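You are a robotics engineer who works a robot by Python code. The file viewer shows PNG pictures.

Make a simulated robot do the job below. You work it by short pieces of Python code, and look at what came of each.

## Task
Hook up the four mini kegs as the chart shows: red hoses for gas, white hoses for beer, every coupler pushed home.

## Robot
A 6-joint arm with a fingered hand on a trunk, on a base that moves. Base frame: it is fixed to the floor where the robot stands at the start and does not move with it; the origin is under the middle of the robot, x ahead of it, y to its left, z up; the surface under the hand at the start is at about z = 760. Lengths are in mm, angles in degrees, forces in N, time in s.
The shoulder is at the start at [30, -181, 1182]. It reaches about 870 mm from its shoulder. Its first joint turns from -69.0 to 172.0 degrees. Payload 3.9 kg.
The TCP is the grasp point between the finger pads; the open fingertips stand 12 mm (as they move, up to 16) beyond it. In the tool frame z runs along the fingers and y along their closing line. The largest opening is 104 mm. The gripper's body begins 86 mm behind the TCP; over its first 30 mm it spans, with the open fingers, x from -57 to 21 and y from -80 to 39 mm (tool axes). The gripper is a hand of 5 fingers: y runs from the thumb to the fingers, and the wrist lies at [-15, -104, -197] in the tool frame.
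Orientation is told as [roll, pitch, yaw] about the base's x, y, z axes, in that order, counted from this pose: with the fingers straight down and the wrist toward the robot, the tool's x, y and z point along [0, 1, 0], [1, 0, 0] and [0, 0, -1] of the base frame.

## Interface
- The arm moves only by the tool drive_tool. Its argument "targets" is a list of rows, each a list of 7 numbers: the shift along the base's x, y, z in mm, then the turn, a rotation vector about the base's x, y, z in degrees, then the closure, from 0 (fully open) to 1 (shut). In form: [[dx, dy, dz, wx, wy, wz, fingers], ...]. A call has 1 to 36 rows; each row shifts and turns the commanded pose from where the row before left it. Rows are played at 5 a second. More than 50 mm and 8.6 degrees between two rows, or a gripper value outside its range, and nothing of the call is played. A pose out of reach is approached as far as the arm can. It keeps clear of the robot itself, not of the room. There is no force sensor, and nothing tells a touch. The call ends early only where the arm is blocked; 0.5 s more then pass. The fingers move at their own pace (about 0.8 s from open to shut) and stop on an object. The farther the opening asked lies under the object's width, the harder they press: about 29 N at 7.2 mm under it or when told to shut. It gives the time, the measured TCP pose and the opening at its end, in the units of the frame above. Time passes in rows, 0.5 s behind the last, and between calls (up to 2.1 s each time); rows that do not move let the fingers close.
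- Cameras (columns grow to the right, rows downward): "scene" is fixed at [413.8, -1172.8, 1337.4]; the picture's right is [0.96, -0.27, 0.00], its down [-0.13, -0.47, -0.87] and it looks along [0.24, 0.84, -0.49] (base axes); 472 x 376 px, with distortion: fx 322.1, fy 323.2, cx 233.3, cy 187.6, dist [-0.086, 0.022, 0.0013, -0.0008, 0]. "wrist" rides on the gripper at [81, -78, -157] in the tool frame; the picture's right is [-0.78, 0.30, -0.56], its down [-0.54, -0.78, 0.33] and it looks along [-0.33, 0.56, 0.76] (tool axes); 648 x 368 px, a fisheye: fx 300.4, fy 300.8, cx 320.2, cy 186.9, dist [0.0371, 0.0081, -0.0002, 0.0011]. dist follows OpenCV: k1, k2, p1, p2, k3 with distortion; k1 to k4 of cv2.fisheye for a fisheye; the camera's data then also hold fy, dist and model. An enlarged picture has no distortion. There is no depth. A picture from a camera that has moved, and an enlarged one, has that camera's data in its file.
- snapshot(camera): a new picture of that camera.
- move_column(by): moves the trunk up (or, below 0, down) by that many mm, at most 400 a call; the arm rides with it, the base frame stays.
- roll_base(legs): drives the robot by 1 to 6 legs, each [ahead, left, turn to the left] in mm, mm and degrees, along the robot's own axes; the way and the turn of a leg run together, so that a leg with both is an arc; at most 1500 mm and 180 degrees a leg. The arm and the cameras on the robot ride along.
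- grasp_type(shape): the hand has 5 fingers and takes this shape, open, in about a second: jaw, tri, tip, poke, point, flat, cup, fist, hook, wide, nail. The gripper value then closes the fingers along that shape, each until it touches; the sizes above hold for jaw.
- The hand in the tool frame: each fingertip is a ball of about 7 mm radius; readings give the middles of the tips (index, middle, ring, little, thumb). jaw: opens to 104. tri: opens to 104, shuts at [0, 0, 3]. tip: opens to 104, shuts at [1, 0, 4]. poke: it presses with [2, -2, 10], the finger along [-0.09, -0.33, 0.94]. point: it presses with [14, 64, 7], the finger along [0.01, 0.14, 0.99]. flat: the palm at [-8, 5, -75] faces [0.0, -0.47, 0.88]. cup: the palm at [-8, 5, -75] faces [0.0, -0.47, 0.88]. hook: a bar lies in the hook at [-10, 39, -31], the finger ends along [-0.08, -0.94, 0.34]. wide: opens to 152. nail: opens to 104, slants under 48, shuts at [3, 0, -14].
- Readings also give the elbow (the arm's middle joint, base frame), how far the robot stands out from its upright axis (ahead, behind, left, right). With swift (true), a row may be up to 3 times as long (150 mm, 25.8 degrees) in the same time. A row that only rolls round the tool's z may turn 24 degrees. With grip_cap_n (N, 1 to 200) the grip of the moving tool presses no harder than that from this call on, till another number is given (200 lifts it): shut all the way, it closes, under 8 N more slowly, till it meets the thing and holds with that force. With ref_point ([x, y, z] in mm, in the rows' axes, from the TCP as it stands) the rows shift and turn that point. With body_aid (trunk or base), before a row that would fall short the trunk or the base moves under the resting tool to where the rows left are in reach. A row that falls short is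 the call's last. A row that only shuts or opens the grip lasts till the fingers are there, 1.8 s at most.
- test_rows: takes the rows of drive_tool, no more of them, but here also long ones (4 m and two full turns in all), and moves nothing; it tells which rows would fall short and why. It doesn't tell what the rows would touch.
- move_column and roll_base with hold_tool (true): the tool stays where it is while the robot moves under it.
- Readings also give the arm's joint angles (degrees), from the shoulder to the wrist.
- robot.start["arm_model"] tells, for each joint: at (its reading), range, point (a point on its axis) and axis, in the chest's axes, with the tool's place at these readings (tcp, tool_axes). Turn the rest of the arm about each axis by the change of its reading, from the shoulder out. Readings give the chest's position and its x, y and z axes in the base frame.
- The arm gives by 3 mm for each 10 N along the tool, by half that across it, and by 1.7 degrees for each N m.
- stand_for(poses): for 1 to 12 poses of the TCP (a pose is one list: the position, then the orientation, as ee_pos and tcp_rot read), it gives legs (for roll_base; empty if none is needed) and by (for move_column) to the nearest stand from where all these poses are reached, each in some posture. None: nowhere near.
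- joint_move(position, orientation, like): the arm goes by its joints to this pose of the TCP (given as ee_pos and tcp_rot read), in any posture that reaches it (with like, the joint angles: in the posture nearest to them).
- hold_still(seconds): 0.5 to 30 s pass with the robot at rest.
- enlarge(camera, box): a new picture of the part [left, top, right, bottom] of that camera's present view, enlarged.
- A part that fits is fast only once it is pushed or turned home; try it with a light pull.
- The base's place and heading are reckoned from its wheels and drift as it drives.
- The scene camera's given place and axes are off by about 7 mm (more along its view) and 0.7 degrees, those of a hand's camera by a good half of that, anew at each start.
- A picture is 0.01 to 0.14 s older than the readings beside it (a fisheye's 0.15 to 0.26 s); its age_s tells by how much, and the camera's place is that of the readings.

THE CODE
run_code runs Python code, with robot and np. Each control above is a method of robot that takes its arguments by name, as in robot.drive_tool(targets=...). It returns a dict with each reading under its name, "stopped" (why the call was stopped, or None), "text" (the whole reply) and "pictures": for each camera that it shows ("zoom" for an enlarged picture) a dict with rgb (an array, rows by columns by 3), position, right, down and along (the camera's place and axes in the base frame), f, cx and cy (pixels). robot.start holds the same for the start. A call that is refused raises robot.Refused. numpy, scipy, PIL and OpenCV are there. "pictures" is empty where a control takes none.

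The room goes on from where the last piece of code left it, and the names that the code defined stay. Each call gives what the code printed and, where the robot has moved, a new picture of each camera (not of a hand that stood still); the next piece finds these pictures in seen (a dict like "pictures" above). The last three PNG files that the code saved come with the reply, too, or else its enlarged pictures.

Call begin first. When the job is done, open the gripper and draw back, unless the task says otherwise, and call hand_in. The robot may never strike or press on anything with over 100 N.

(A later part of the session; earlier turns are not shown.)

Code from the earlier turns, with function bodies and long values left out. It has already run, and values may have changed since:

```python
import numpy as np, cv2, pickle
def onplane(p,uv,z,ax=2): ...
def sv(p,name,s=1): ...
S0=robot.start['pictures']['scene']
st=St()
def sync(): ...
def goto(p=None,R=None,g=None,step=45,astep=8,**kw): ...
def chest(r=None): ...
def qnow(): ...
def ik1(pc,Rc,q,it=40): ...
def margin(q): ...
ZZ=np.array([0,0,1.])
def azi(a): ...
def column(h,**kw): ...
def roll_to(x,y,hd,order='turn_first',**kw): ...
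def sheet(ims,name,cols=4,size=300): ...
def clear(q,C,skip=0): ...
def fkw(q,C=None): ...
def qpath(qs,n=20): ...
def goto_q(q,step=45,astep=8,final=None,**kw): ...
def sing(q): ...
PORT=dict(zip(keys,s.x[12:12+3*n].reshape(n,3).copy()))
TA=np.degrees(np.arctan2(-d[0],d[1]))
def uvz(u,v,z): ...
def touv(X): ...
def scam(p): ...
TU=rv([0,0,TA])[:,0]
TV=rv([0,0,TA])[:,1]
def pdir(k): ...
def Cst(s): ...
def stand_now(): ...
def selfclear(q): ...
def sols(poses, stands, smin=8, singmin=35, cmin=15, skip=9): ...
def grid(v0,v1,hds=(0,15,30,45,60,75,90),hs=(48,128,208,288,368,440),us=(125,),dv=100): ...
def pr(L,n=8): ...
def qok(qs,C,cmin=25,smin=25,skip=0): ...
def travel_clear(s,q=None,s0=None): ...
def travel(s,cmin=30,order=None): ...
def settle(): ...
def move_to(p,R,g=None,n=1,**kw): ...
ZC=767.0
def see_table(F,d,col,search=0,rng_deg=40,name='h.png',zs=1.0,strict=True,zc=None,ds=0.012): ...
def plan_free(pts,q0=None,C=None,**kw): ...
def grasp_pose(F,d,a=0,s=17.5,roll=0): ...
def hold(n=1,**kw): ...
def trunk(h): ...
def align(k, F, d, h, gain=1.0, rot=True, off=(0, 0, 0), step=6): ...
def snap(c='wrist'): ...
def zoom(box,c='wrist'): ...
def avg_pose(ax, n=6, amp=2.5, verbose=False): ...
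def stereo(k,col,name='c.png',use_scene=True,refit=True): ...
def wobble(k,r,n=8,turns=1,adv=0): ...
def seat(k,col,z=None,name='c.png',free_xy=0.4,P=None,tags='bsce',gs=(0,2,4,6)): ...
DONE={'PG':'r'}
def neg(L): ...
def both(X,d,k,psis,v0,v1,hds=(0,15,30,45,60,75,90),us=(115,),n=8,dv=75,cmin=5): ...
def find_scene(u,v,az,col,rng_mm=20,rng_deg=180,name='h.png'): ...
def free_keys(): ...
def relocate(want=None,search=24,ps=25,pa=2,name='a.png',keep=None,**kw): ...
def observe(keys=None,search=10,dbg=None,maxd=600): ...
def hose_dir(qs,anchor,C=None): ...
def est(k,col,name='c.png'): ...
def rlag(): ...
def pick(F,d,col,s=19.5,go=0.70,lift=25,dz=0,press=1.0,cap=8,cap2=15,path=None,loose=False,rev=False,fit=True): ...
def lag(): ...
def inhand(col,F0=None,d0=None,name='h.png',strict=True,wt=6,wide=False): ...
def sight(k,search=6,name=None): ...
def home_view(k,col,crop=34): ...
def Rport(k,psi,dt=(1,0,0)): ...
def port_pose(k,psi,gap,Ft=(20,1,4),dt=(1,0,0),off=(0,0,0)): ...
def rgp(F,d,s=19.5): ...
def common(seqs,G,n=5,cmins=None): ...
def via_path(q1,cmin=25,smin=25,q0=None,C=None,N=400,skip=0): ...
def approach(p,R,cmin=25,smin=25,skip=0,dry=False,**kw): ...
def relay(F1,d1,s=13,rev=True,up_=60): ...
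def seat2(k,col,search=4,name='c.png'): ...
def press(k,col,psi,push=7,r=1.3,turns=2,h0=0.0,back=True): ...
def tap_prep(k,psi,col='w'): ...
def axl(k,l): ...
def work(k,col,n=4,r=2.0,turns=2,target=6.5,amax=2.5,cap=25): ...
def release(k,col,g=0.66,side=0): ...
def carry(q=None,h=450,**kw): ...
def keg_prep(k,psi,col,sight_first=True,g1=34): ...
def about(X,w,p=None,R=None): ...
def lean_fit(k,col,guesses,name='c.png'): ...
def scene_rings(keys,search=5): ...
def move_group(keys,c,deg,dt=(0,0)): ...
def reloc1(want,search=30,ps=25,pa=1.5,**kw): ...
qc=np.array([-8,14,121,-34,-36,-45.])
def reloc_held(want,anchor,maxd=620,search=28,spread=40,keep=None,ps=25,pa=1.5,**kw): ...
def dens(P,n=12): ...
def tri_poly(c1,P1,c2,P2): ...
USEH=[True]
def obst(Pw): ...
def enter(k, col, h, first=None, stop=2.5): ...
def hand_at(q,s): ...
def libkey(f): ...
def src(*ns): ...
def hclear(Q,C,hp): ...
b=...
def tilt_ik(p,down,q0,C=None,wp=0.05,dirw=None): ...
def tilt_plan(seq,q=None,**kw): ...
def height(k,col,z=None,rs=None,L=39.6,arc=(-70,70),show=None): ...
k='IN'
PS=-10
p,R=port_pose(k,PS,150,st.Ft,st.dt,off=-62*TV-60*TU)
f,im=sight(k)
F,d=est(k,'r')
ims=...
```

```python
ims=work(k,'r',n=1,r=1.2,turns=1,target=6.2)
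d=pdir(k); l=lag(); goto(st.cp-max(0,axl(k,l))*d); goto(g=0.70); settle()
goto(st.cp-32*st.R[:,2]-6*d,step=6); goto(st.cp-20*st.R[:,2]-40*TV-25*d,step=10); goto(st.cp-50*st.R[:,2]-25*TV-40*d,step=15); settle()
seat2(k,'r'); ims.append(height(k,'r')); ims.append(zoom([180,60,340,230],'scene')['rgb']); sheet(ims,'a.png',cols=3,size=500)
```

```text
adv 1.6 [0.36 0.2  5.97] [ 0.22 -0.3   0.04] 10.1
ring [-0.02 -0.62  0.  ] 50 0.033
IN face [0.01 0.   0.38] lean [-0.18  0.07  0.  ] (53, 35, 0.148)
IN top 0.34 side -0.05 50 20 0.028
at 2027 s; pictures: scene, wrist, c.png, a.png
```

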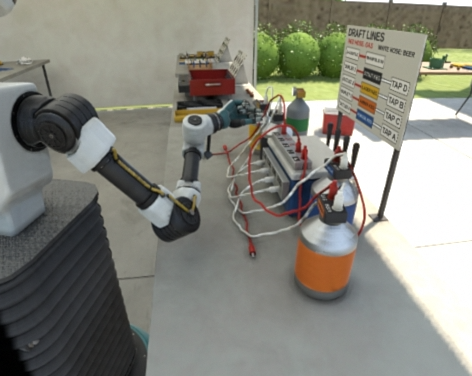

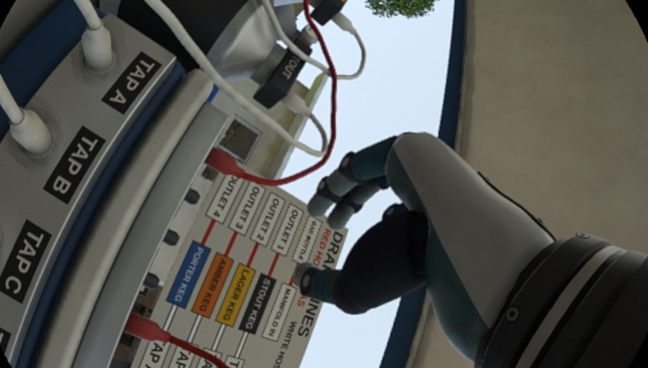

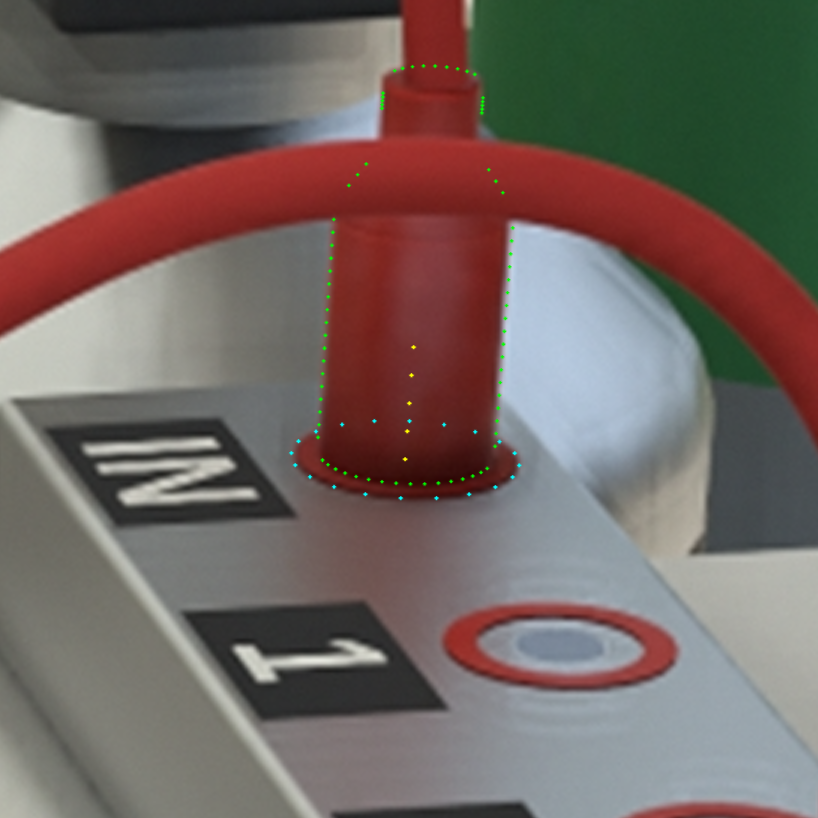

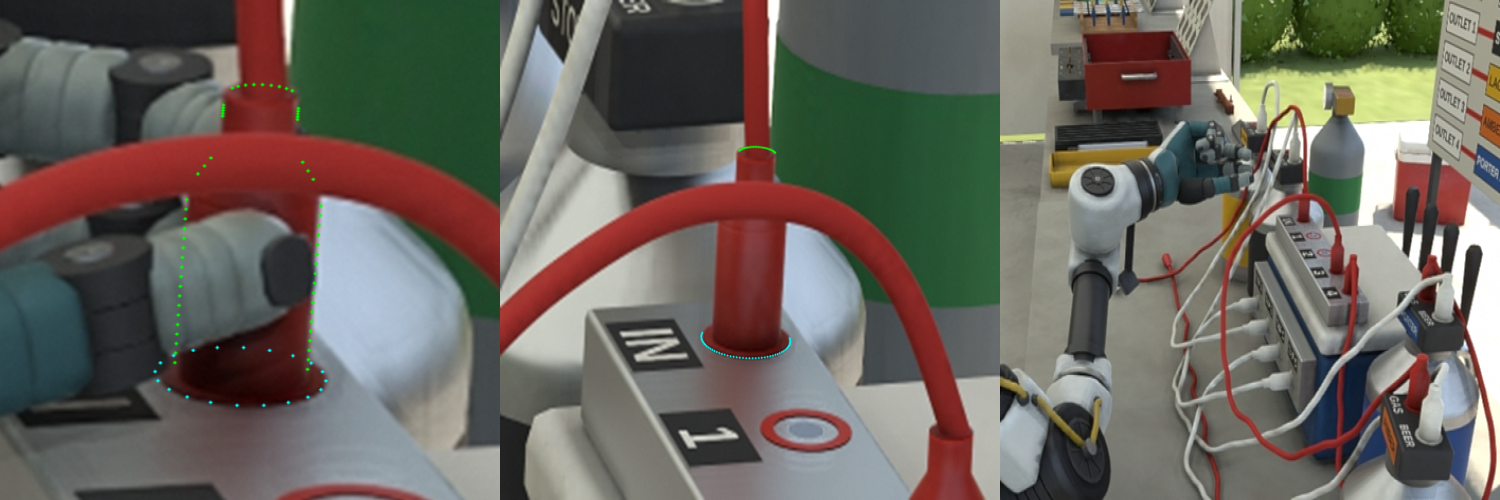

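```python
DONE['IN']='r'; USEH[0]=True
sync(); goto(st.cp-50*TU+30*ZZ,step=20); column(440); print(qnow().round(), touv(st.p).round())
z=zoom([180,130,250,185],'scene'); sv(z['rgb'],'a.png')
X=onplane(scam(S0),[201,155],ZC); print(touv(X))
F,d=find_scene(*touv(X)[:2],-70,'r',rng_mm=30,rng_deg=80); F2,d2=F.copy(),d.copy()
g,Rg=grasp_pose(F,d,0,20)
G=grid(-400,400,hds=(30,45,58,66,75,85,95),hs=(370,440),us=(115,60),dv=50)
L=neg(sols([(g+[0,0,80],Rg),(g,Rg)],G)); pr(L,12)
```

```text
[ 16.  22. 108. -48. -56. -34.] [ 726. -108. 1246.]
[588.81 202.   767.  ]
scene F [591.87 190.92 766.97] az -67 (86, 44, 0.146)
21 (60, 0, 95, 440) [ -27.   72.   77.  110.  -83. -132.] [  -6.   53.   58.   85.  -93. -140.] 42
20 (115, -50, 95, 440) [ -16.   64.   84.   99.  -89. -120.] [  -3.   48.   66.   80.  -95. -130.] 42
20 (60, 100, 85, 440) [ -32.   75.   87.  108.  -80. -134.] [ -13.   53.   70.   83.  -93. -140.] 42
19 (115, 50, 85, 440) [ -22.   65.   95.   97.  -87. -120.] [ -10.   47.   79.   78.  -96. -129.] 42
17 (115, 150, 75, 440) [ -26.   66.  101.   94.  -88. -124.] [ -14.   46.   85.   74.  -98. -133.] 42
16 (115, 250, 66, 440) [ -32.   70.  104.   94.  -86. -131.] [ -18.   47.   88.   71.  -99. -140.] 42
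15 (60, 50, 85, 440) [ -13.   63.   81.   94.  -96. -129.] [   0.   47.   62.   74. -100. -141.] 42
15 (115, -100, 95, 370) [  -7.   69.   86.  104.  -95. -113.] [   2.   53.   73.   85. -100. -121.] 42
14 (115, 0, 85, 370) [ -14.   72.   98.  105.  -91. -113.] [  -5.   53.   87.   85. -101. -120.] 42
14 (115, -100, 95, 440) [   1.   54.   74.   86. -101. -120.] [  14.   42.   51.   69. -100. -135.] 42
13 (60, 150, 75, 440) [ -17.   63.   88.   91.  -97. -132.] [  -4.   46.   70.   71. -102. -144.] 42
13 (115, 0, 85, 440) [  -6.   54.   87.   86. -101. -119.] [   3.   41.   70.   69. -102. -131.] 42
at 2031 s; pictures: scene, wrist, a.png, h.png
```

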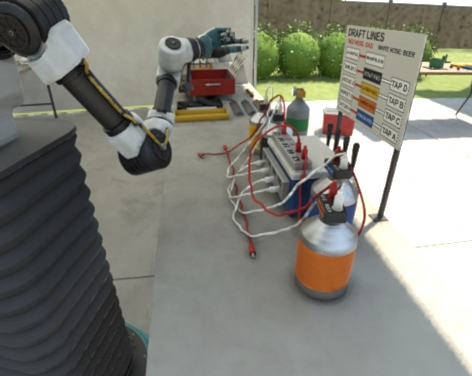

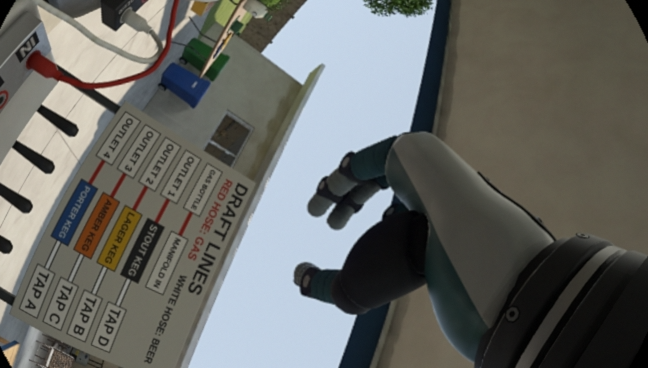

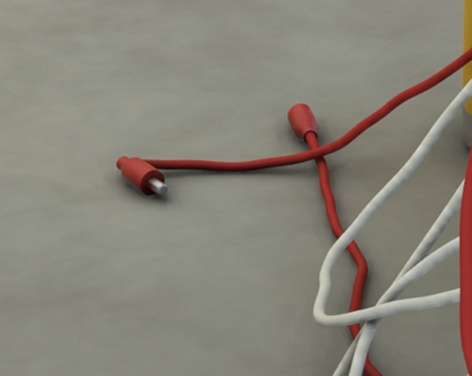

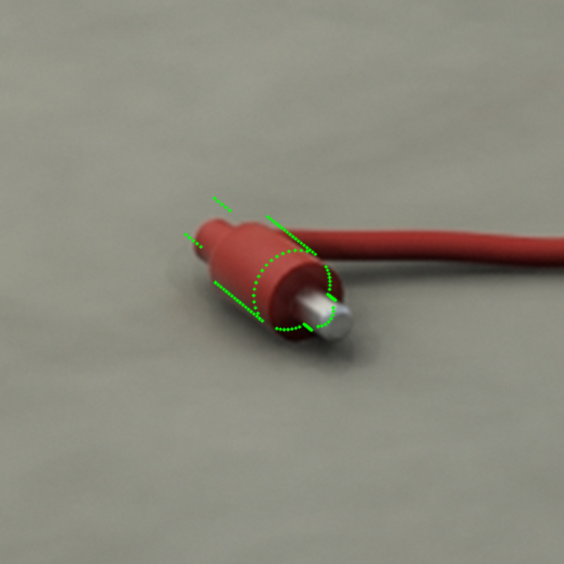

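```python
print(travel_clear((115,30,86))); travel((115,30,86)); goto(g=0.70,grip_cap_n=8)
qs=approach(g+[0,0,80],Rg,dry=True); print([q.round() for q in qs])
for q in qpath([qnow()]+qs,8): print(touv(fkw(q)[0]).round(), round(clear(q,chest())[0]), end=' ')
approach(g+[0,0,80],Rg,step=30,astep=6); settle()
F,d=see_table(F2,d2,'r',search=25,rng_deg=20,zs=0.4,strict=False); print(touv(F)-touv(F2))
```

```text
{'turn_first': np.float64(226.7656274377223), 'move_first': np.float64(222.78032029199338)}
stand [120.  23.  86. 439.] turn_first 227
[array([ -16.,   61.,   93.,   94.,  -92., -118.])]
[ 635.  482. 1251.] 229 [ 666.  485. 1156.] 234 [ 683.  469. 1062.] 244 [685. 433. 978.] 190 [674. 382. 910.] 127 [651. 322. 866.] 86 [619. 261. 847.] 73 [582. 209. 855.] 86 table F [599.63 179.   766.76] az -64.0 dz -0.01 (105, 91, 0.043) score 0.8
[  7.76 -11.92  -0.21]
at 2042 s; pictures: scene, wrist, h.png
```

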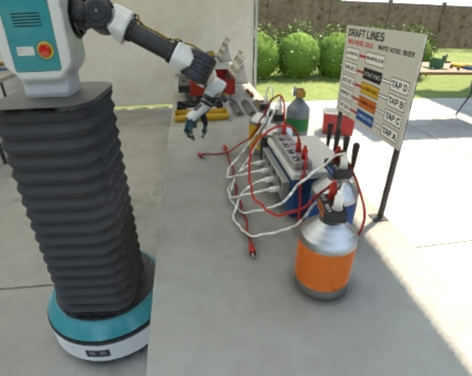

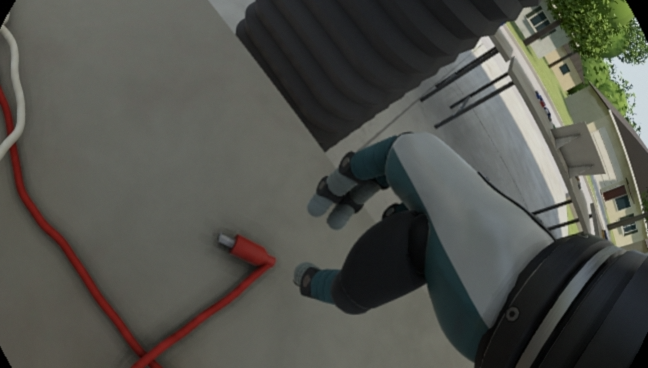

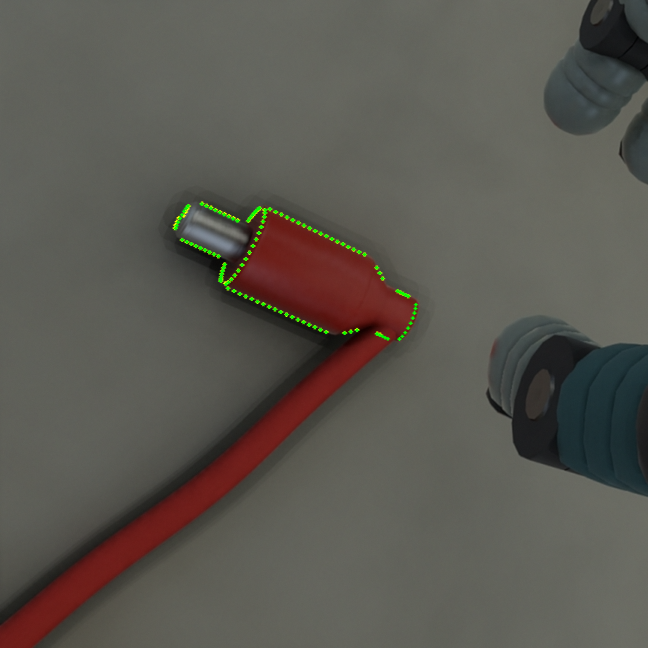

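```python
pick(F,d,'r',s=19.5,go=0.74,path=[(15,2,0.74),(1,2,0.74)])
```

```text
table F [599.73 178.98 767.27] az -64.2 dz -0.01 (97, 87, 0.031) score 0.0
beside [ 1.9  -0.21  0.11]
table F [598.68 180.98 767.35] az -64.0 dz -0.01 (103, 98, 0.026) score 0.0
down [ 0.87 -0.65  1.25]
closed 19.6 [-0.42 -0.33 -1.1 ]
inhand F [15.56  3.42  6.45] tip [29.03  4.26  6.61] tilt 0.7 yaw 3.6 (87, 58, 0.052) gap 16.0
[[7.5, 15.0, 4.5], [-10.0, 13.4, 3.9], [-25.0, -4.2, -65.7], [-36.9, -5.8, -69.4], [1.2, -12.2, 2.4]]
at 2058 s; pictures: scene, wrist, h.png
```

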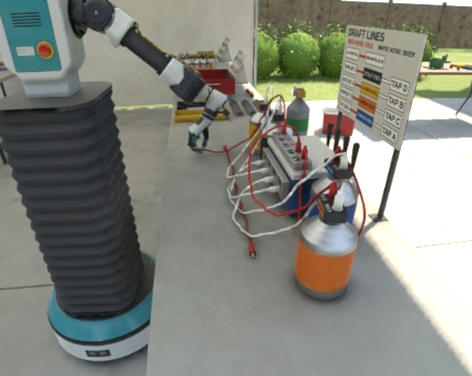

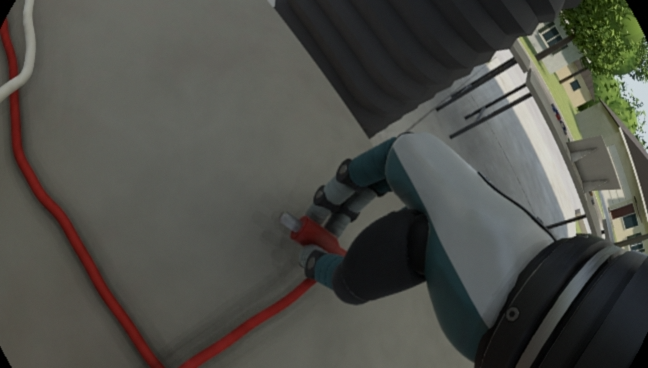

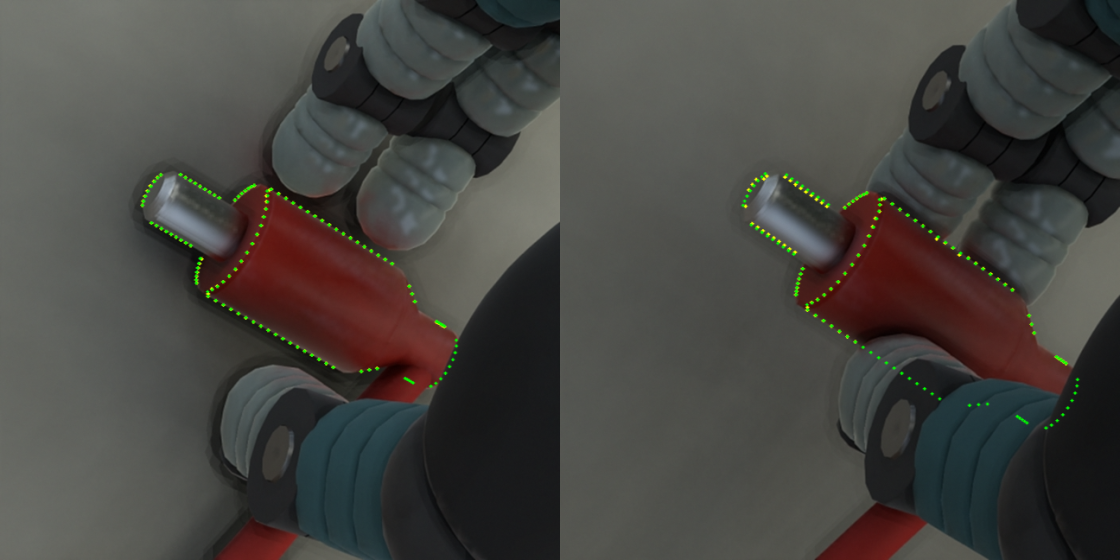

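```python
F1=uvz(585,110,ZC); d1=azi(-75)
g1,R1=grasp_pose(F1,d1,s=16)
pr(neg(sols([(g1+[0,0,25],R1),(g1,R1)],[stand_now()],smin=3,cmin=-20)))
sync(); goto(g1+[0,0,20],R1,step=12,astep=3); goto(g1+[0,0,0.8],R1,step=5); goto(g=0.74); hold(2); goto(st.cp+[0,0,20],step=8); settle()
F,d=see_table(F1,d1,'r',search=12,rng_deg=20,zs=0.4,strict=False); print(qnow().round())
```

```text
28 (120, 23, 86, 439) [ -35.   65.   93.  101.  -72. -123.] [ -29.   58.   88.   94.  -78. -125.] 42
table F [582.4  108.92 767.11] az -76.2 dz -0.02 (97, 83, 0.04) score 0.87
[ -34.   64.   93.   99.  -73. -123.]
at 2065 s; pictures: scene, wrist, h.png
```

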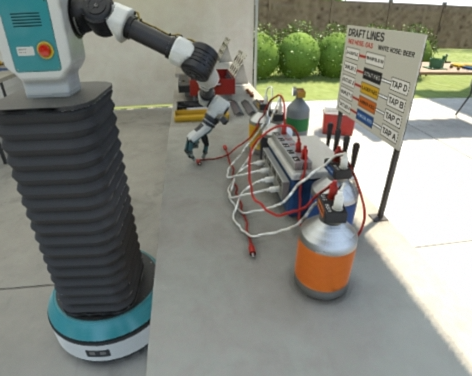

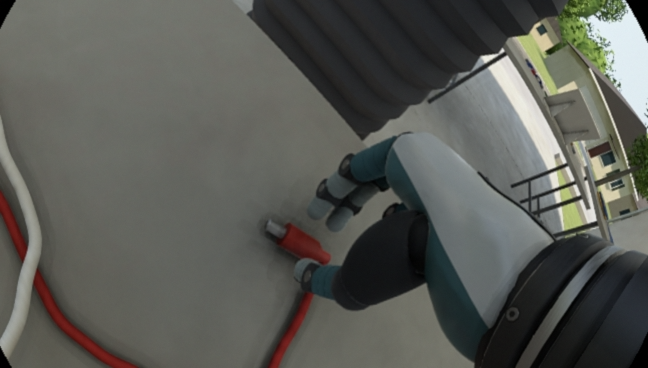

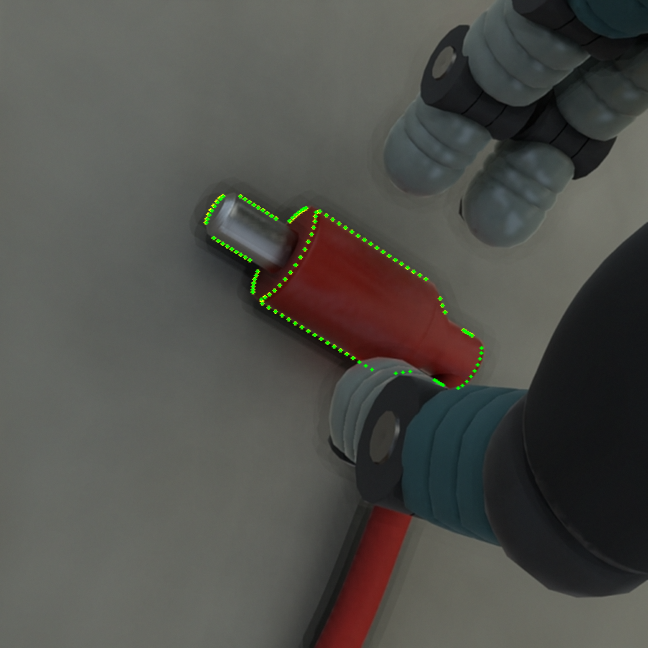

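```python
pick(F,d,'r',s=21,go=0.73)
```

```text
table F [582.8  108.43 767.32] az -76.1 dz -0.02 (96, 83, 0.035) score 0.0
down [-0.85 -0.36  0.67]
closed 18.2 [-0.12  0.83  0.  ]
inhand F [20.03  3.4   6.98] tip [33.52  3.61  7.45] tilt 2.0 yaw 0.9 (89, 73, 0.053) gap 15.8
[[9.7, 14.8, 3.6], [-9.1, 14.3, 3.0], [-24.8, -4.2, -65.5], [-37.1, -6.4, -70.0], [0.8, -11.3, 2.1]]
at 2075 s; pictures: scene, wrist, h.png
```

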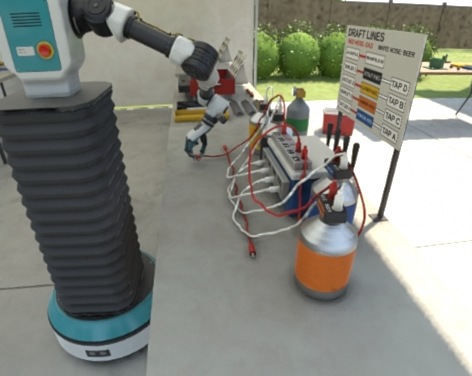

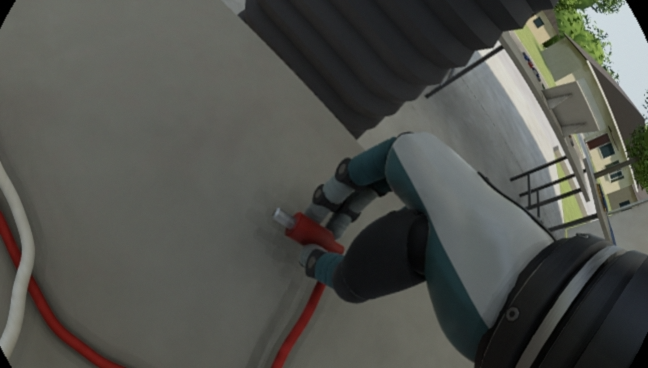

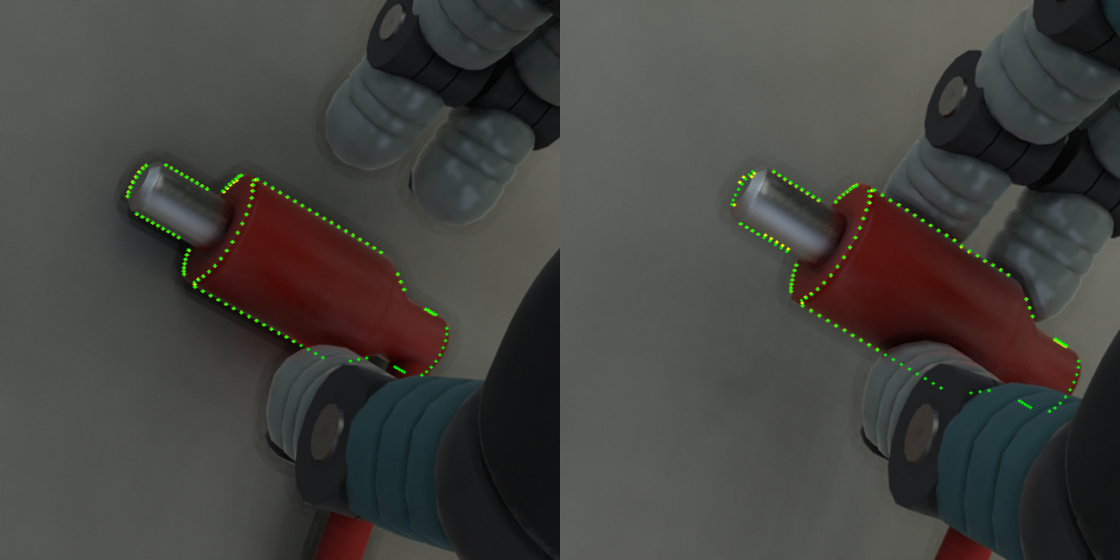

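```python
INtop=PORT['IN']+40*ZZ
def show_path(qs,C=None,n=6,anchor=None):
    C=C or chest()
    for q in qpath(qs,n):
        P,R=fkw(q,C); print('  ',q.round().tolist(),touv(P).round(),(R[:,0]@np.array([TU,TV,ZZ]).T).round(1),'len',round(np.linalg.norm(P-20*R[:,0]-anchor)),'clr',round(clear(q,C)[0]),'sing',round(sing(q)[0]),'self',round(selfclear(q[None])[0]))
print(qnow().round())
for s in [(115,-120,86,439),(115,-200,86,439)]:
    C=Cst(s); print(s)
    q=qnow(); p,R=fkw(q); q,e=ik1(C[1].T@(p+60*ZZ-C[0]),C[1].T@R,q); print('held',q.round(),e)
    qq=plan_free([(590,130,930)],q0=q,C=C)
    show_path([q,qq[0],qc],C,anchor=INtop)
for psi in (-20,-30,-40,-55):
    G=grid(0,500,hds=(20,30,45,58,72),hs=(208,288,368,440),us=(115,),dv=50)
    L=neg(sols([port_pose('bot',psi,g_,st.Ft,st.dt) for g_ in (130,30,-10)],G,cmin=0)); print(psi); pr(L,4)
```

```text
[ -34.   64.   94.  100.  -72. -121.]
(115, -120, 86, 439)
held [  -2.   53.   86.   87.  -99. -110.] 0.0003577031074057571
[ -5.  66.  94.  99. -95. -97.] [590. 130. 930.] pin [ 0.1 -1.   0.1] [109.  67. 279.]
   [-2.0, 53.0, 86.0, 87.0, -99.0, -110.0] [574. 128. 858.] [ 0.2 -1.   0. ] len 396 clr 89 sing 88 self 279
   [-3.0, 55.0, 88.0, 90.0, -98.0, -107.0] [580. 129. 872.] [ 0.2 -1.   0. ] len 388 clr 103 sing 84 self 284
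   [-3.0, 58.0, 89.0, 92.0, -97.0, -105.0] [584. 129. 887.] [ 0.2 -1.   0. ] len 381 clr 117 sing 81 self 288
   [-4.0, 60.0, 91.0, 94.0, -97.0, -102.0] [587. 130. 901.] [ 0.2 -1.   0. ] len 375 clr 131 sing 76 self 291
   [-5.0, 63.0, 92.0, 97.0, -96.0, -100.0] [589. 130. 916.] [ 0.2 -1.   0.1] len 370 clr 144 sing 72 self 293
   [-5.0, 66.0, 94.0, 99.0, -95.0, -97.0] [590. 130. 930.] [ 0.1 -1.   0.1] len 366 clr 149 sing 67 self 293
   [-5.0, 66.0, 94.0, 99.0, -95.0, -97.0] [590. 130. 930.] [ 0.1 -1.   0.1] len 366 clr 149 sing 67 self 293
   [-6.0, 55.0, 99.0, 72.0, -83.0, -87.0] [600. 181. 885.] [-0.  -1.  -0.1] len 397 clr 109 sing 81 self 276
   [-6.0, 45.0, 105.0, 46.0, -71.0, -76.0] [599. 242. 885.] [-0.1 -0.9 -0.4] len 436 clr 105 sing 100 self 229
   [-7.0, 35.0, 110.0, 19.0, -60.0, -66.0] [586. 296. 931.] [-0.2 -0.7 -0.7] len 474 clr 150 sing 119 self 177
   [-7.0, 24.0, 116.0, -7.0, -48.0, -55.0] [ 560.  325. 1014.] [-0.1 -0.4 -0.9] len 509 clr 209 sing 120 self 122
   [-8.0, 14.0, 121.0, -34.0, -36.0, -45.0] [ 522.  323. 1115.] [-0. -0. -1.] len 547 clr 195 sing 70 self 66
(115, -200, 86, 439)
held [  20.   39.   68.   69. -110. -115.] 0.0006646892979044346
[ 10.  55.  81.  94. -95. -90.] [590. 130. 930.] pin [-0.1 -1.  -0. ] [109.  78. 249.]
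   [20.0, 39.0, 68.0, 69.0, -110.0, -115.0] [574. 128. 858.] [ 0.2 -1.   0. ] len 396 clr 89 sing 78 self 249
   [18.0, 42.0, 70.0, 74.0, -107.0, -110.0] [583. 128. 870.] [ 0.2 -1.  -0. ] len 385 clr 100 sing 81 self 261
   [16.0, 45.0, 73.0, 79.0, -104.0, -105.0] [589. 129. 883.] [ 0.1 -1.  -0. ] len 375 clr 114 sing 83 self 272
   [14.0, 49.0, 76.0, 84.0, -101.0, -100.0] [592. 129. 898.] [ 0. -1. -0.] len 368 clr 119 sing 84 self 283
   [12.0, 52.0, 79.0, 89.0, -98.0, -95.0] [593. 130. 914.] [-0.1 -1.  -0. ] len 364 clr 120 sing 84 self 292
   [10.0, 55.0, 81.0, 94.0, -95.0, -90.0] [590. 130. 930.] [-0.1 -1.  -0. ] len 362 clr 124 sing 83 self 301
   [10.0, 55.0, 81.0, 94.0, -95.0, -90.0] [590. 130. 930.] [-0.1 -1.  -0. ] len 362 clr 124 sing 83 self 301
   [6.0, 47.0, 89.0, 68.0, -83.0, -81.0] [598. 164. 885.] [-0.3 -1.  -0.1] len 383 clr 111 sing 99 self 257
   [3.0, 39.0, 97.0, 43.0, -72.0, -72.0] [599. 207. 886.] [-0.3 -0.9 -0.4] len 407 clr 107 sing 119 self 210
   [-1.0, 31.0, 105.0, 17.0, -60.0, -63.0] [587. 243. 932.] [-0.3 -0.7 -0.7] len 431 clr 152 sing 137 self 162
   [-4.0, 22.0, 113.0, -8.0, -48.0, -54.0] [ 561.  258. 1014.] [-0.2 -0.4 -0.9] len 457 clr 204 sing 130 self 113
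   [-8.0, 14.0, 121.0, -34.0, -36.0, -45.0] [ 522.  243. 1115.] [-0. -0. -1.] len 494 clr 195 sing 70 self 66
-20
-30
-40
38 (115, 400, 45, 208) [ 65.  46.  68.  -8. -48. -60.] [ 43.  48.  68. -19. -37. -34.] 8
36 (115, 250, 58, 208) [ 64.  48.  66. -20. -53. -50.] [ 42.  50.  67. -28. -46. -24.] 8
35 (115, 350, 45, 208) [ 70.  39.  65. -16. -48. -60.] [ 50.  40.  65. -26. -38. -37.] 8
30 (115, 450, 45, 208) [ 61.  54.  70.   0. -47. -59.] [ 36.  56.  69. -14. -34. -28.] 8
-55
29 (115, 350, 58, 208) [ 64.  54.  60. -28. -56. -41.] [ 38.  57.  62. -30. -54. -16.] 14
27 (115, 500, 45, 208) [ 68.  50.  57. -21. -47. -50.] [ 45.  52.  58. -29. -40. -23.] 14
26 (115, 450, 45, 208) [ 72.  43.  56. -29. -48. -49.] [ 50.  45.  57. -35. -43. -25.] 14
24 (115, 300, 58, 208) [ 71.  46.  54. -38. -55. -40.] [ 49.  48.  56. -40. -53. -19.] 14
at 2075 s; pictures: none, as the robot has not moved
```

```python
sync(); goto(st.cp+55*ZZ,step=12)
b=uvz(115,-150,0); roll_to(b[0],b[1],TA+86,'move_first',hold_tool=True); print(stand_now(),qnow().round(),touv(st.p).round())
qq=plan_free([(590,130,930)]); assert min(qok([qnow(),qq[0],qc],chest(),skip=3))>25
sync(); goto_q(qq[0],step=20,astep=4); sync(); goto_q(qc,step=20,astep=4); settle(); print(st.r['finger_gap'],touv(st.p).round()); inhand('r'); sv(zoom([130,30,340,220],'scene')['rgb'],'a.png')
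```

```text
Traceback (most recent call last):
  File "code294", line 1, in <module>
    sync(); goto(st.cp+55*ZZ,step=12)
            ~~~~^^^^^^^^^^^^^^^^^^^^^
RuntimeError: move fell short: clock: 2076.8
ee_pos: [646.2, 26.3, 844.2]
tcp_rot: [0.2, 0.0, -178.4]
finger_gap: 15.8
shape: tri
fingertips: [[9.7, 14.8, 3.6], [-9.1, 14.3, 3.0], [-24.8, -4.2, -65.5], [-37.1, -6.4, -70.0], [0.8, -11.3, 2.1]]
joint angles: [-57.1, 95.3, 0.0, 99.1, 134.2, -48.5, -132.8]
elbow: [682.5, -75.9, 1329.1]
out of reach, approached as far as the arm can: row 5 (row 5: the arm can't take that pose from this posture; short by 4.0 mm and 0.0 degrees)
joints allow a turn about the tool's z of: [0.0, -80.0]
trunk travel left (down, up): [-439.0, 18.0]
robot x, y, heading: [176.3, 18.8, 73.6]
stands out: [284.0, 312.0, 284.0, 599.0]
chest position: [172.5, -12.9, 1336.0]
chest axes: [[0.2819, 0.9595, -0
at 2077 s; pictures: scene, wrist
```

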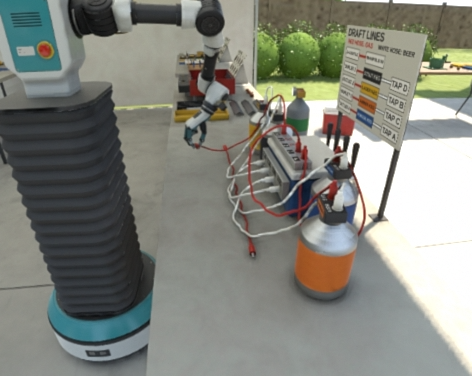

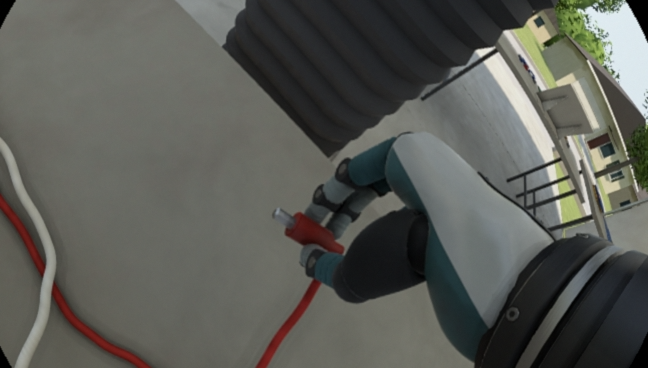

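```python
qb=np.array([-36,66.5,95,103,-70,-121.5]); show_path([qnow(),qb],anchor=INtop)
sync(); goto_q(qb,step=6,astep=2); print(qnow().round(),touv(st.p).round())
```

```text
[-57.0, 95.0, 99.0, 134.0, -48.0, -133.0] [575. 129. 848.] [ 0.2 -1.   0. ] len 400 clr 79 sing 10 self 249
   [-53.0, 90.0, 98.0, 128.0, -53.0, -131.0] [578. 127. 844.] [ 0.2 -1.  -0. ] len 397 clr 75 sing 20 self 253
   [-49.0, 84.0, 97.0, 122.0, -57.0, -128.0] [580. 125. 837.] [ 0.2 -1.  -0. ] len 398 clr 67 sing 31 self 256
   [-44.0, 78.0, 97.0, 115.0, -61.0, -126.0] [579. 125. 827.] [ 0.2 -1.  -0. ] len 402 clr 58 sing 43 self 255
   [-40.0, 72.0, 96.0, 109.0, -66.0, -124.0] [575. 126. 816.] [ 0.2 -1.  -0. ] len 410 clr 47 sing 55 self 251
   [-36.0, 66.0, 95.0, 103.0, -70.0, -122.0] [568. 130. 804.] [ 0.2 -1.  -0. ] len 423 clr 35 sing 67 self 244
[ -36.   67.   95.  103.  -69. -122.] [569. 130. 801.]
at 2080 s; pictures: scene, wrist
```

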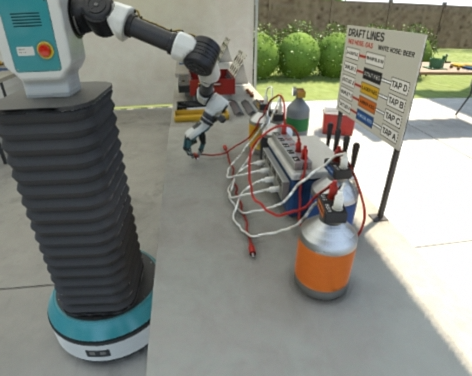

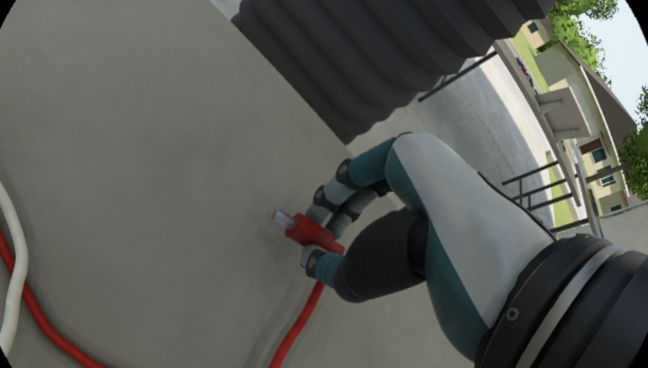

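```python
q=qnow(); p,R=fkw(q); s0=np.array(stand_now())
for v in np.linspace(s0[1],-130,6):
    C=Cst((115,v,86,s0[3])); q,e=ik1(C[1].T@(p-C[0]),C[1].T@R,q); print(round(v),q.round(),round(e,2),round(sing(q)[0]),round(margin(q)))
    assert e<1 and margin(q)>3
b=uvz(115,-130,0); roll_to(b[0],b[1],TA+86,'move_first',hold_tool=True); print(np.round(stand_now()),qnow().round(),touv(st.p).round())
qq=plan_free([(585,130,860),(590,130,930)]); assert min(qok([qnow()]+qq+[qc],chest(),skip=3))>25
for q in qq+[qc]: sync(); goto_q(q,step=20,astep=4)
settle(); print(st.r['finger_gap'],touv(st.p).round()); inhand('r'); sv(zoom([130,30,340,220],'scene')['rgb'],'a.png')
```

```text
23 [ -38.   69.   95.  105.  -68. -123.] 0.0 62 28
-7 [ -29.   63.   93.   99.  -76. -120.] 0.02 75 37
-38 [ -20.   57.   89.   93.  -84. -118.] 0.02 84 31
-69 [ -12.   52.   85.   88.  -90. -117.] 0.03 90 25
-99 [  -4.   47.   80.   82.  -96. -117.] 0.04 92 19
-130 [   4.   43.   74.   76. -100. -118.] 0.05 88 15
[ 113. -131.   86.  439.] [   6.   42.   73.   75. -101. -119.] [568. 133. 801.]
[  -0.   53.   81.   90.  -95. -105.] [585. 130. 860.] pin [ 0.1 -1.   0. ] [ 55.  85. 251.]
[ -2.  64.  88. 101. -95. -94.] [590. 130. 930.] pin [ 0.  -1.   0.1] [111.  72. 291.]
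14.4 [ 525.  312. 1116.]
inhand F [21.26  2.59  5.83] tip [34.76  2.71  6.07] tilt 1.0 yaw 0.5 (92, 81, 0.04) gap 14.4
at 2093 s; pictures: scene, wrist, h.png, a.png
```

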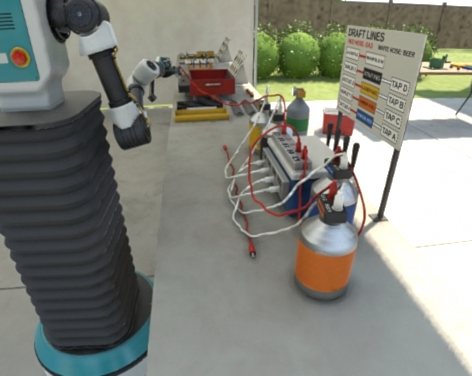

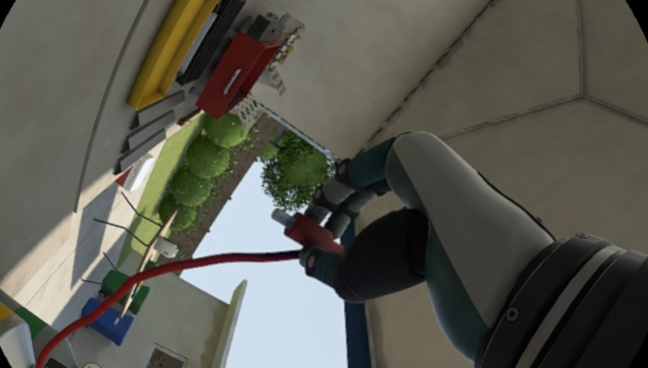

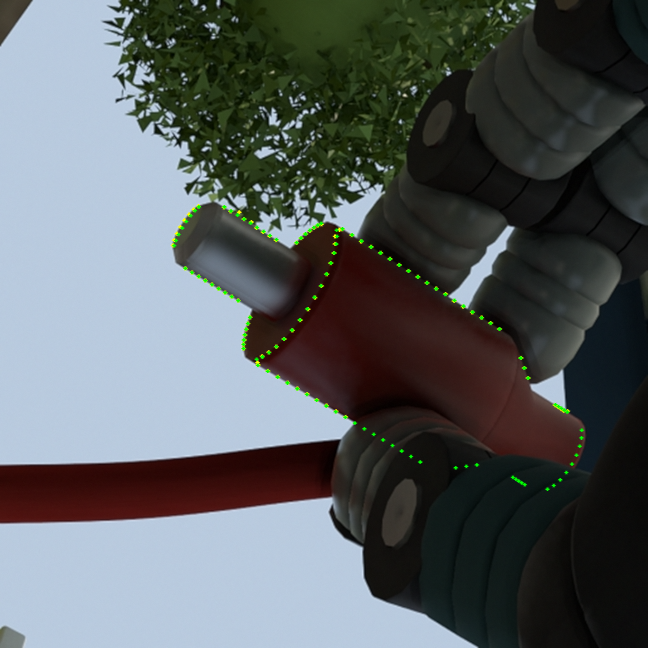

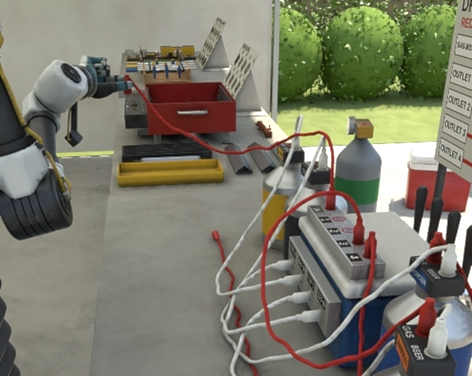

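```python
s=(115,-100,72,440); C=Cst(s); print(travel_clear(s), touv(fkw(qnow(),C)[0]).round())
qq=plan_free([(700,200,1320),(820,140,1480),(940,110,1520),(1020,170,1490)],q0=qnow(),C=C,pin=-ZZ,wpin=2)
for q in qq:
    P,R=fkw(q,C); print(round(np.linalg.norm(P-20*R[:,0]-INtop)),(R[:,2]@np.array([TU,TV,ZZ]).T).round(2))
sv(zoom([280,75,320,110],'scene')['rgb'],'a.png')
```

```text
{'turn_first': np.float64(195.65810165502575), 'move_first': np.float64(195.24130316141867)} [ 617.  230. 1116.]
[ 13.  31. 122. -38. -56. -41.] [ 700.  200. 1320.] pin [ 0.2  0.1 -1. ] [198.  72.  66.]
[ 38.  49. 106. -25. -65. -46.] [ 820.  140. 1480.] pin [ 0.3  0.1 -1. ] [242.  81. 154.]
[ 54.  54.  85.  -8. -55. -57.] [ 940.  110. 1520.] pin [ 0.1  0.1 -1. ] [232.  81. 260.]
[ 70.  48.  58.   7. -38. -80.] [1020.  170. 1490.] pin [ 0.1  0.1 -1. ] [171.  78. 311.]
476 [ 0.98 -0.04  0.2 ]
555 [ 0.93 -0.3   0.22]
582 [ 0.95 -0.28  0.12]
588 [ 0.99 -0.09  0.07]
at 2093 s; pictures: a.png
```

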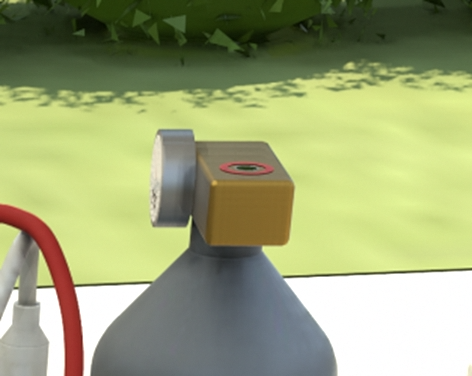

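```python
travel(s); ims=[]
for q in qq:
    sync(); goto_q(q,step=20,astep=4); settle(); print(touv(st.p).round(),st.r['finger_gap']); ims.append(zoom([160,0,370,180],'scene')['rgb'])
sheet(ims,'a.png',cols=2,size=600)
```

```text
stand [113. -99.  73. 439.] turn_first 196
[ 697.  208. 1320.] 14.5
[ 822.  148. 1478.] 14.5
[ 942.  120. 1515.] 14.5
[1024.  179. 1488.] 14.5
at 2110 s; pictures: scene, wrist, a.png
```

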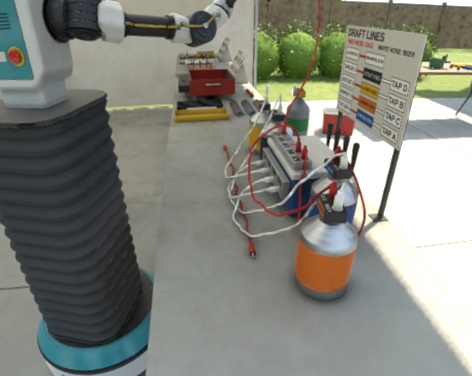

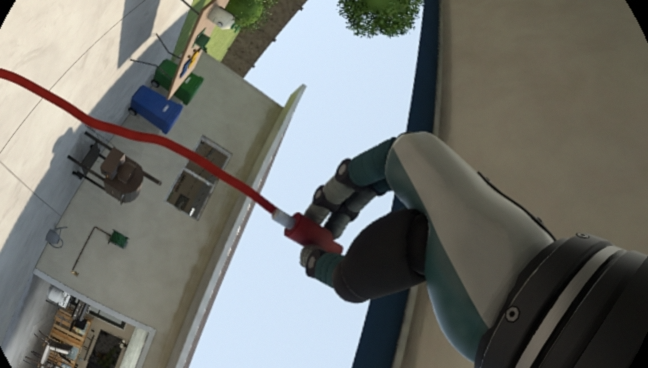

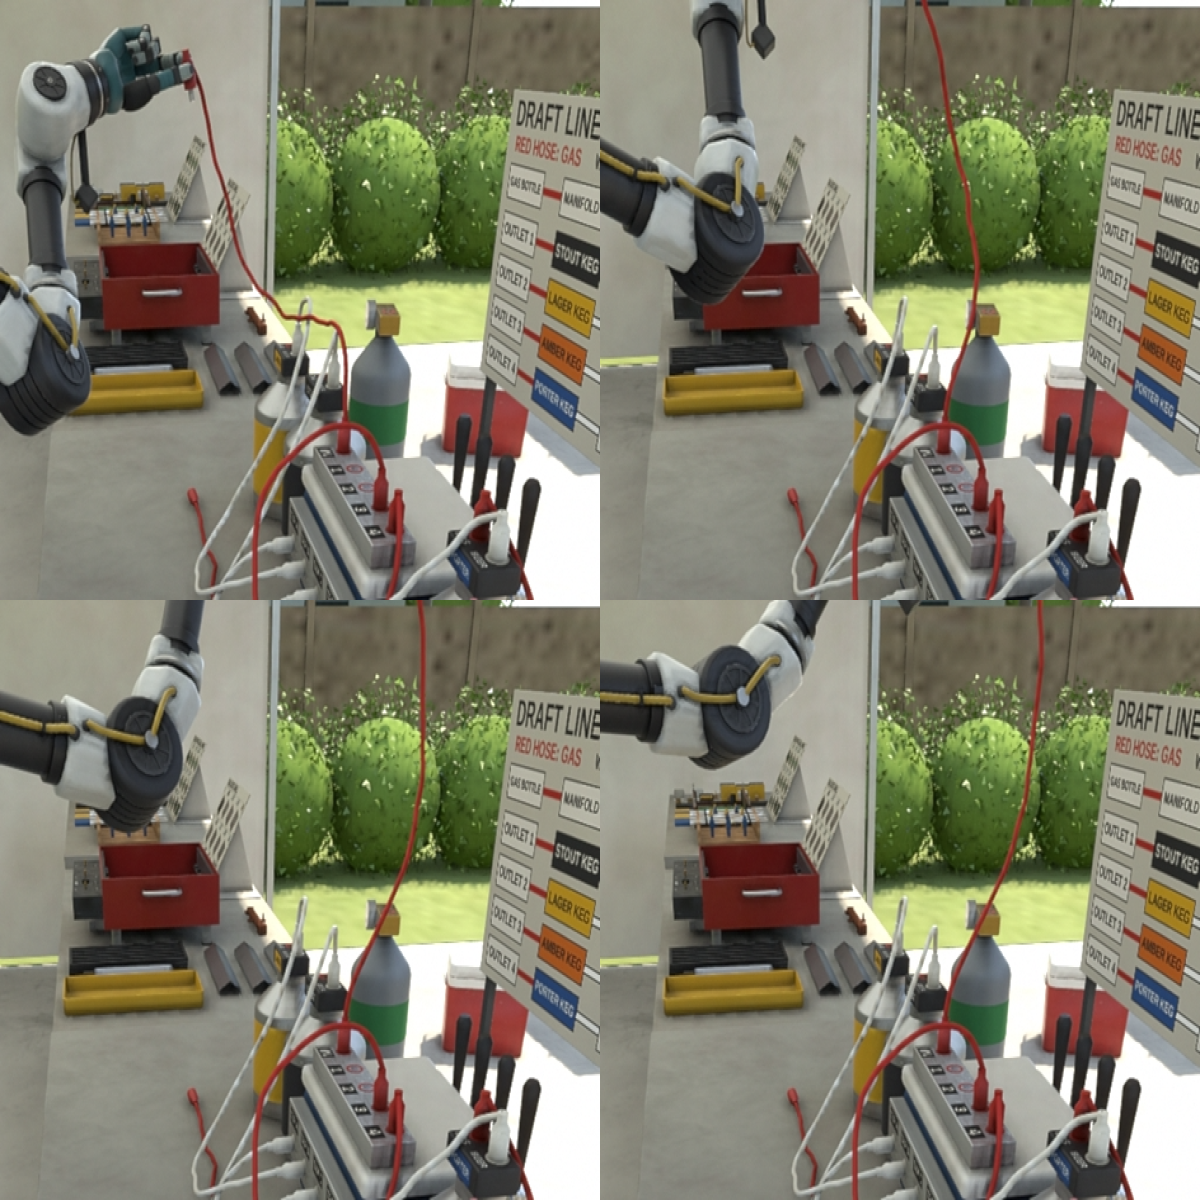

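```python
def hold_check(q,s0,s1,n=8,verbose=True):
    p,R=fkw(q,Cst(s0)); worst=[99,999,999]
    mid=(s1[0],s1[1],s0[2],s0[3])
    for s in np.vstack([np.linspace(s0,mid,n),np.linspace(mid,s1,n)]):
        C=Cst(s); q,e=ik1(C[1].T@(p-C[0]),C[1].T@R,q)
        if e>1: return None
        worst=np.minimum(worst,[margin(q),sing(q)[0],clear(q,C)[0]])
    if verbose: print('  end',q.round(),worst.round())
    return q,worst
s0=np.array(stand_now())
for P in [(1010,240,1300),(1000,220,1250),(980,230,1330)]:
  for psi in (-10,-20,-30):
    R=Rport('bot',psi,st.dt); L=neg(sols([(uvz(*P),R)],[tuple(s0)],cmin=20,smin=3,singmin=25)); print(P,psi,[l[2][0].round() for l in L[:1]])
    if L:
        for s1 in [(115,250,58,s0[3]),(115,150,66,s0[3])]: hold_check(L[0][2][0],s0,s1)
```

```text
(1010, 240, 1300) -10 [array([ 54.,  41.,  48., -23., -26., -46.])]
(1010, 240, 1300) -20 [array([ 61.,  37.,  35., -49., -28., -26.])]
(1010, 240, 1300) -30 []
(1000, 220, 1250) -10 [array([ 42.,  44.,  54., -27., -25., -33.])]
(1000, 220, 1250) -20 [array([ 49.,  40.,  45., -46., -31., -21.])]
(1000, 220, 1250) -30 []
(980, 230, 1330) -10 [array([ 49.,  43.,  63., -16., -37., -50.])]
(980, 230, 1330) -20 [array([ 55.,  38.,  53., -35., -40., -39.])]
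(980, 230, 1330) -30 [array([ 63.,  34.,  39., -55., -42., -25.])]
at 2110 s; pictures: none, as the robot has not moved
```

```python
PS=-45
G=grid(100,500,hds=(45,52,58,66),hs=(208,250,300),us=(115,),dv=50)
L=neg(sols([port_pose('bot',PS,g_,st.Ft,st.dt) for g_ in (130,30,-10)],G,cmin=0)); pr(L,8)
steps=[((115,-100,73),(1000,170,1330),-15),((115,0,68),(990,170,1310),-28),((115,120,62),(990,200,1300),-40),((115,250,58),(1000,270,1280),-45)]
q=qnow(); plan=[]
for s,P,psi in steps:
    C=Cst((*s,s0[3])); Pm=fkw(q,C)[0]; print(s,'after roll',touv(Pm).round(),round(np.linalg.norm(Pm-INtop)),round(clear(q,C)[0]))
    L=neg(sols([(uvz(*P),Rport('bot',psi,st.dt))],[(*s,s0[3])],cmin=20,smin=3,singmin=25))
    if not L: print('none'); break
    q1=L[0][2][0]; print('   ',q1.round(),np.round(qok([q,q1],C))); q=q1; plan.append((s,q1))
```

```text
35 (115, 350, 52, 208) [ 64.  49.  66. -19. -51. -50.] [ 41.  51.  66. -28. -44. -23.] 9
35 (115, 450, 45, 208) [ 64.  50.  66. -10. -46. -56.] [ 41.  52.  65. -23. -36. -27.] 9
33 (115, 400, 45, 208) [ 68.  43.  63. -18. -47. -56.] [ 47.  44.  63. -29. -38. -31.] 9
31 (115, 300, 58, 208) [ 61.  53.  66. -20. -53. -45.] [ 36.  56.  67. -28. -48. -18.] 9
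31 (115, 300, 52, 208) [ 69.  41.  61. -28. -50. -50.] [ 49.  43.  62. -36. -44. -26.] 9
30 (115, 400, 52, 250) [ 47.  57.  67. -15. -46. -39.] [ 29.  55.  61. -32. -37. -10.] 9
30 (115, 250, 58, 208) [ 68.  45.  60. -30. -52. -46.] [ 47.  47.  61. -36. -47. -22.] 9
29 (115, 350, 45, 208) [ 72.  36.  59. -27. -47. -54.] [ 53.  38.  60. -36. -39. -31.] 9
(115, -100, 73) after roll [1016.  184. 1490.] 577 168
    [ 42.  50.  66. -15. -40. -43.] [ 95.  78. 315.]
(115, 0, 68) after roll [1020.  192. 1330.] 449 91
    [ 35.  50.  73. -24. -50. -32.] [ 91.  90. 304.]
(115, 120, 62) after roll [1003.  198. 1310.] 432 113
    [ 37.  46.  72. -32. -55. -29.] [113.  95. 293.]
(115, 250, 58) after roll [ 993.  269. 1300.] 469 170
    [ 37.  44.  68. -36. -53. -26.] [167.  98. 292.]
at 2110 s; pictures: none, as the robot has not moved
```

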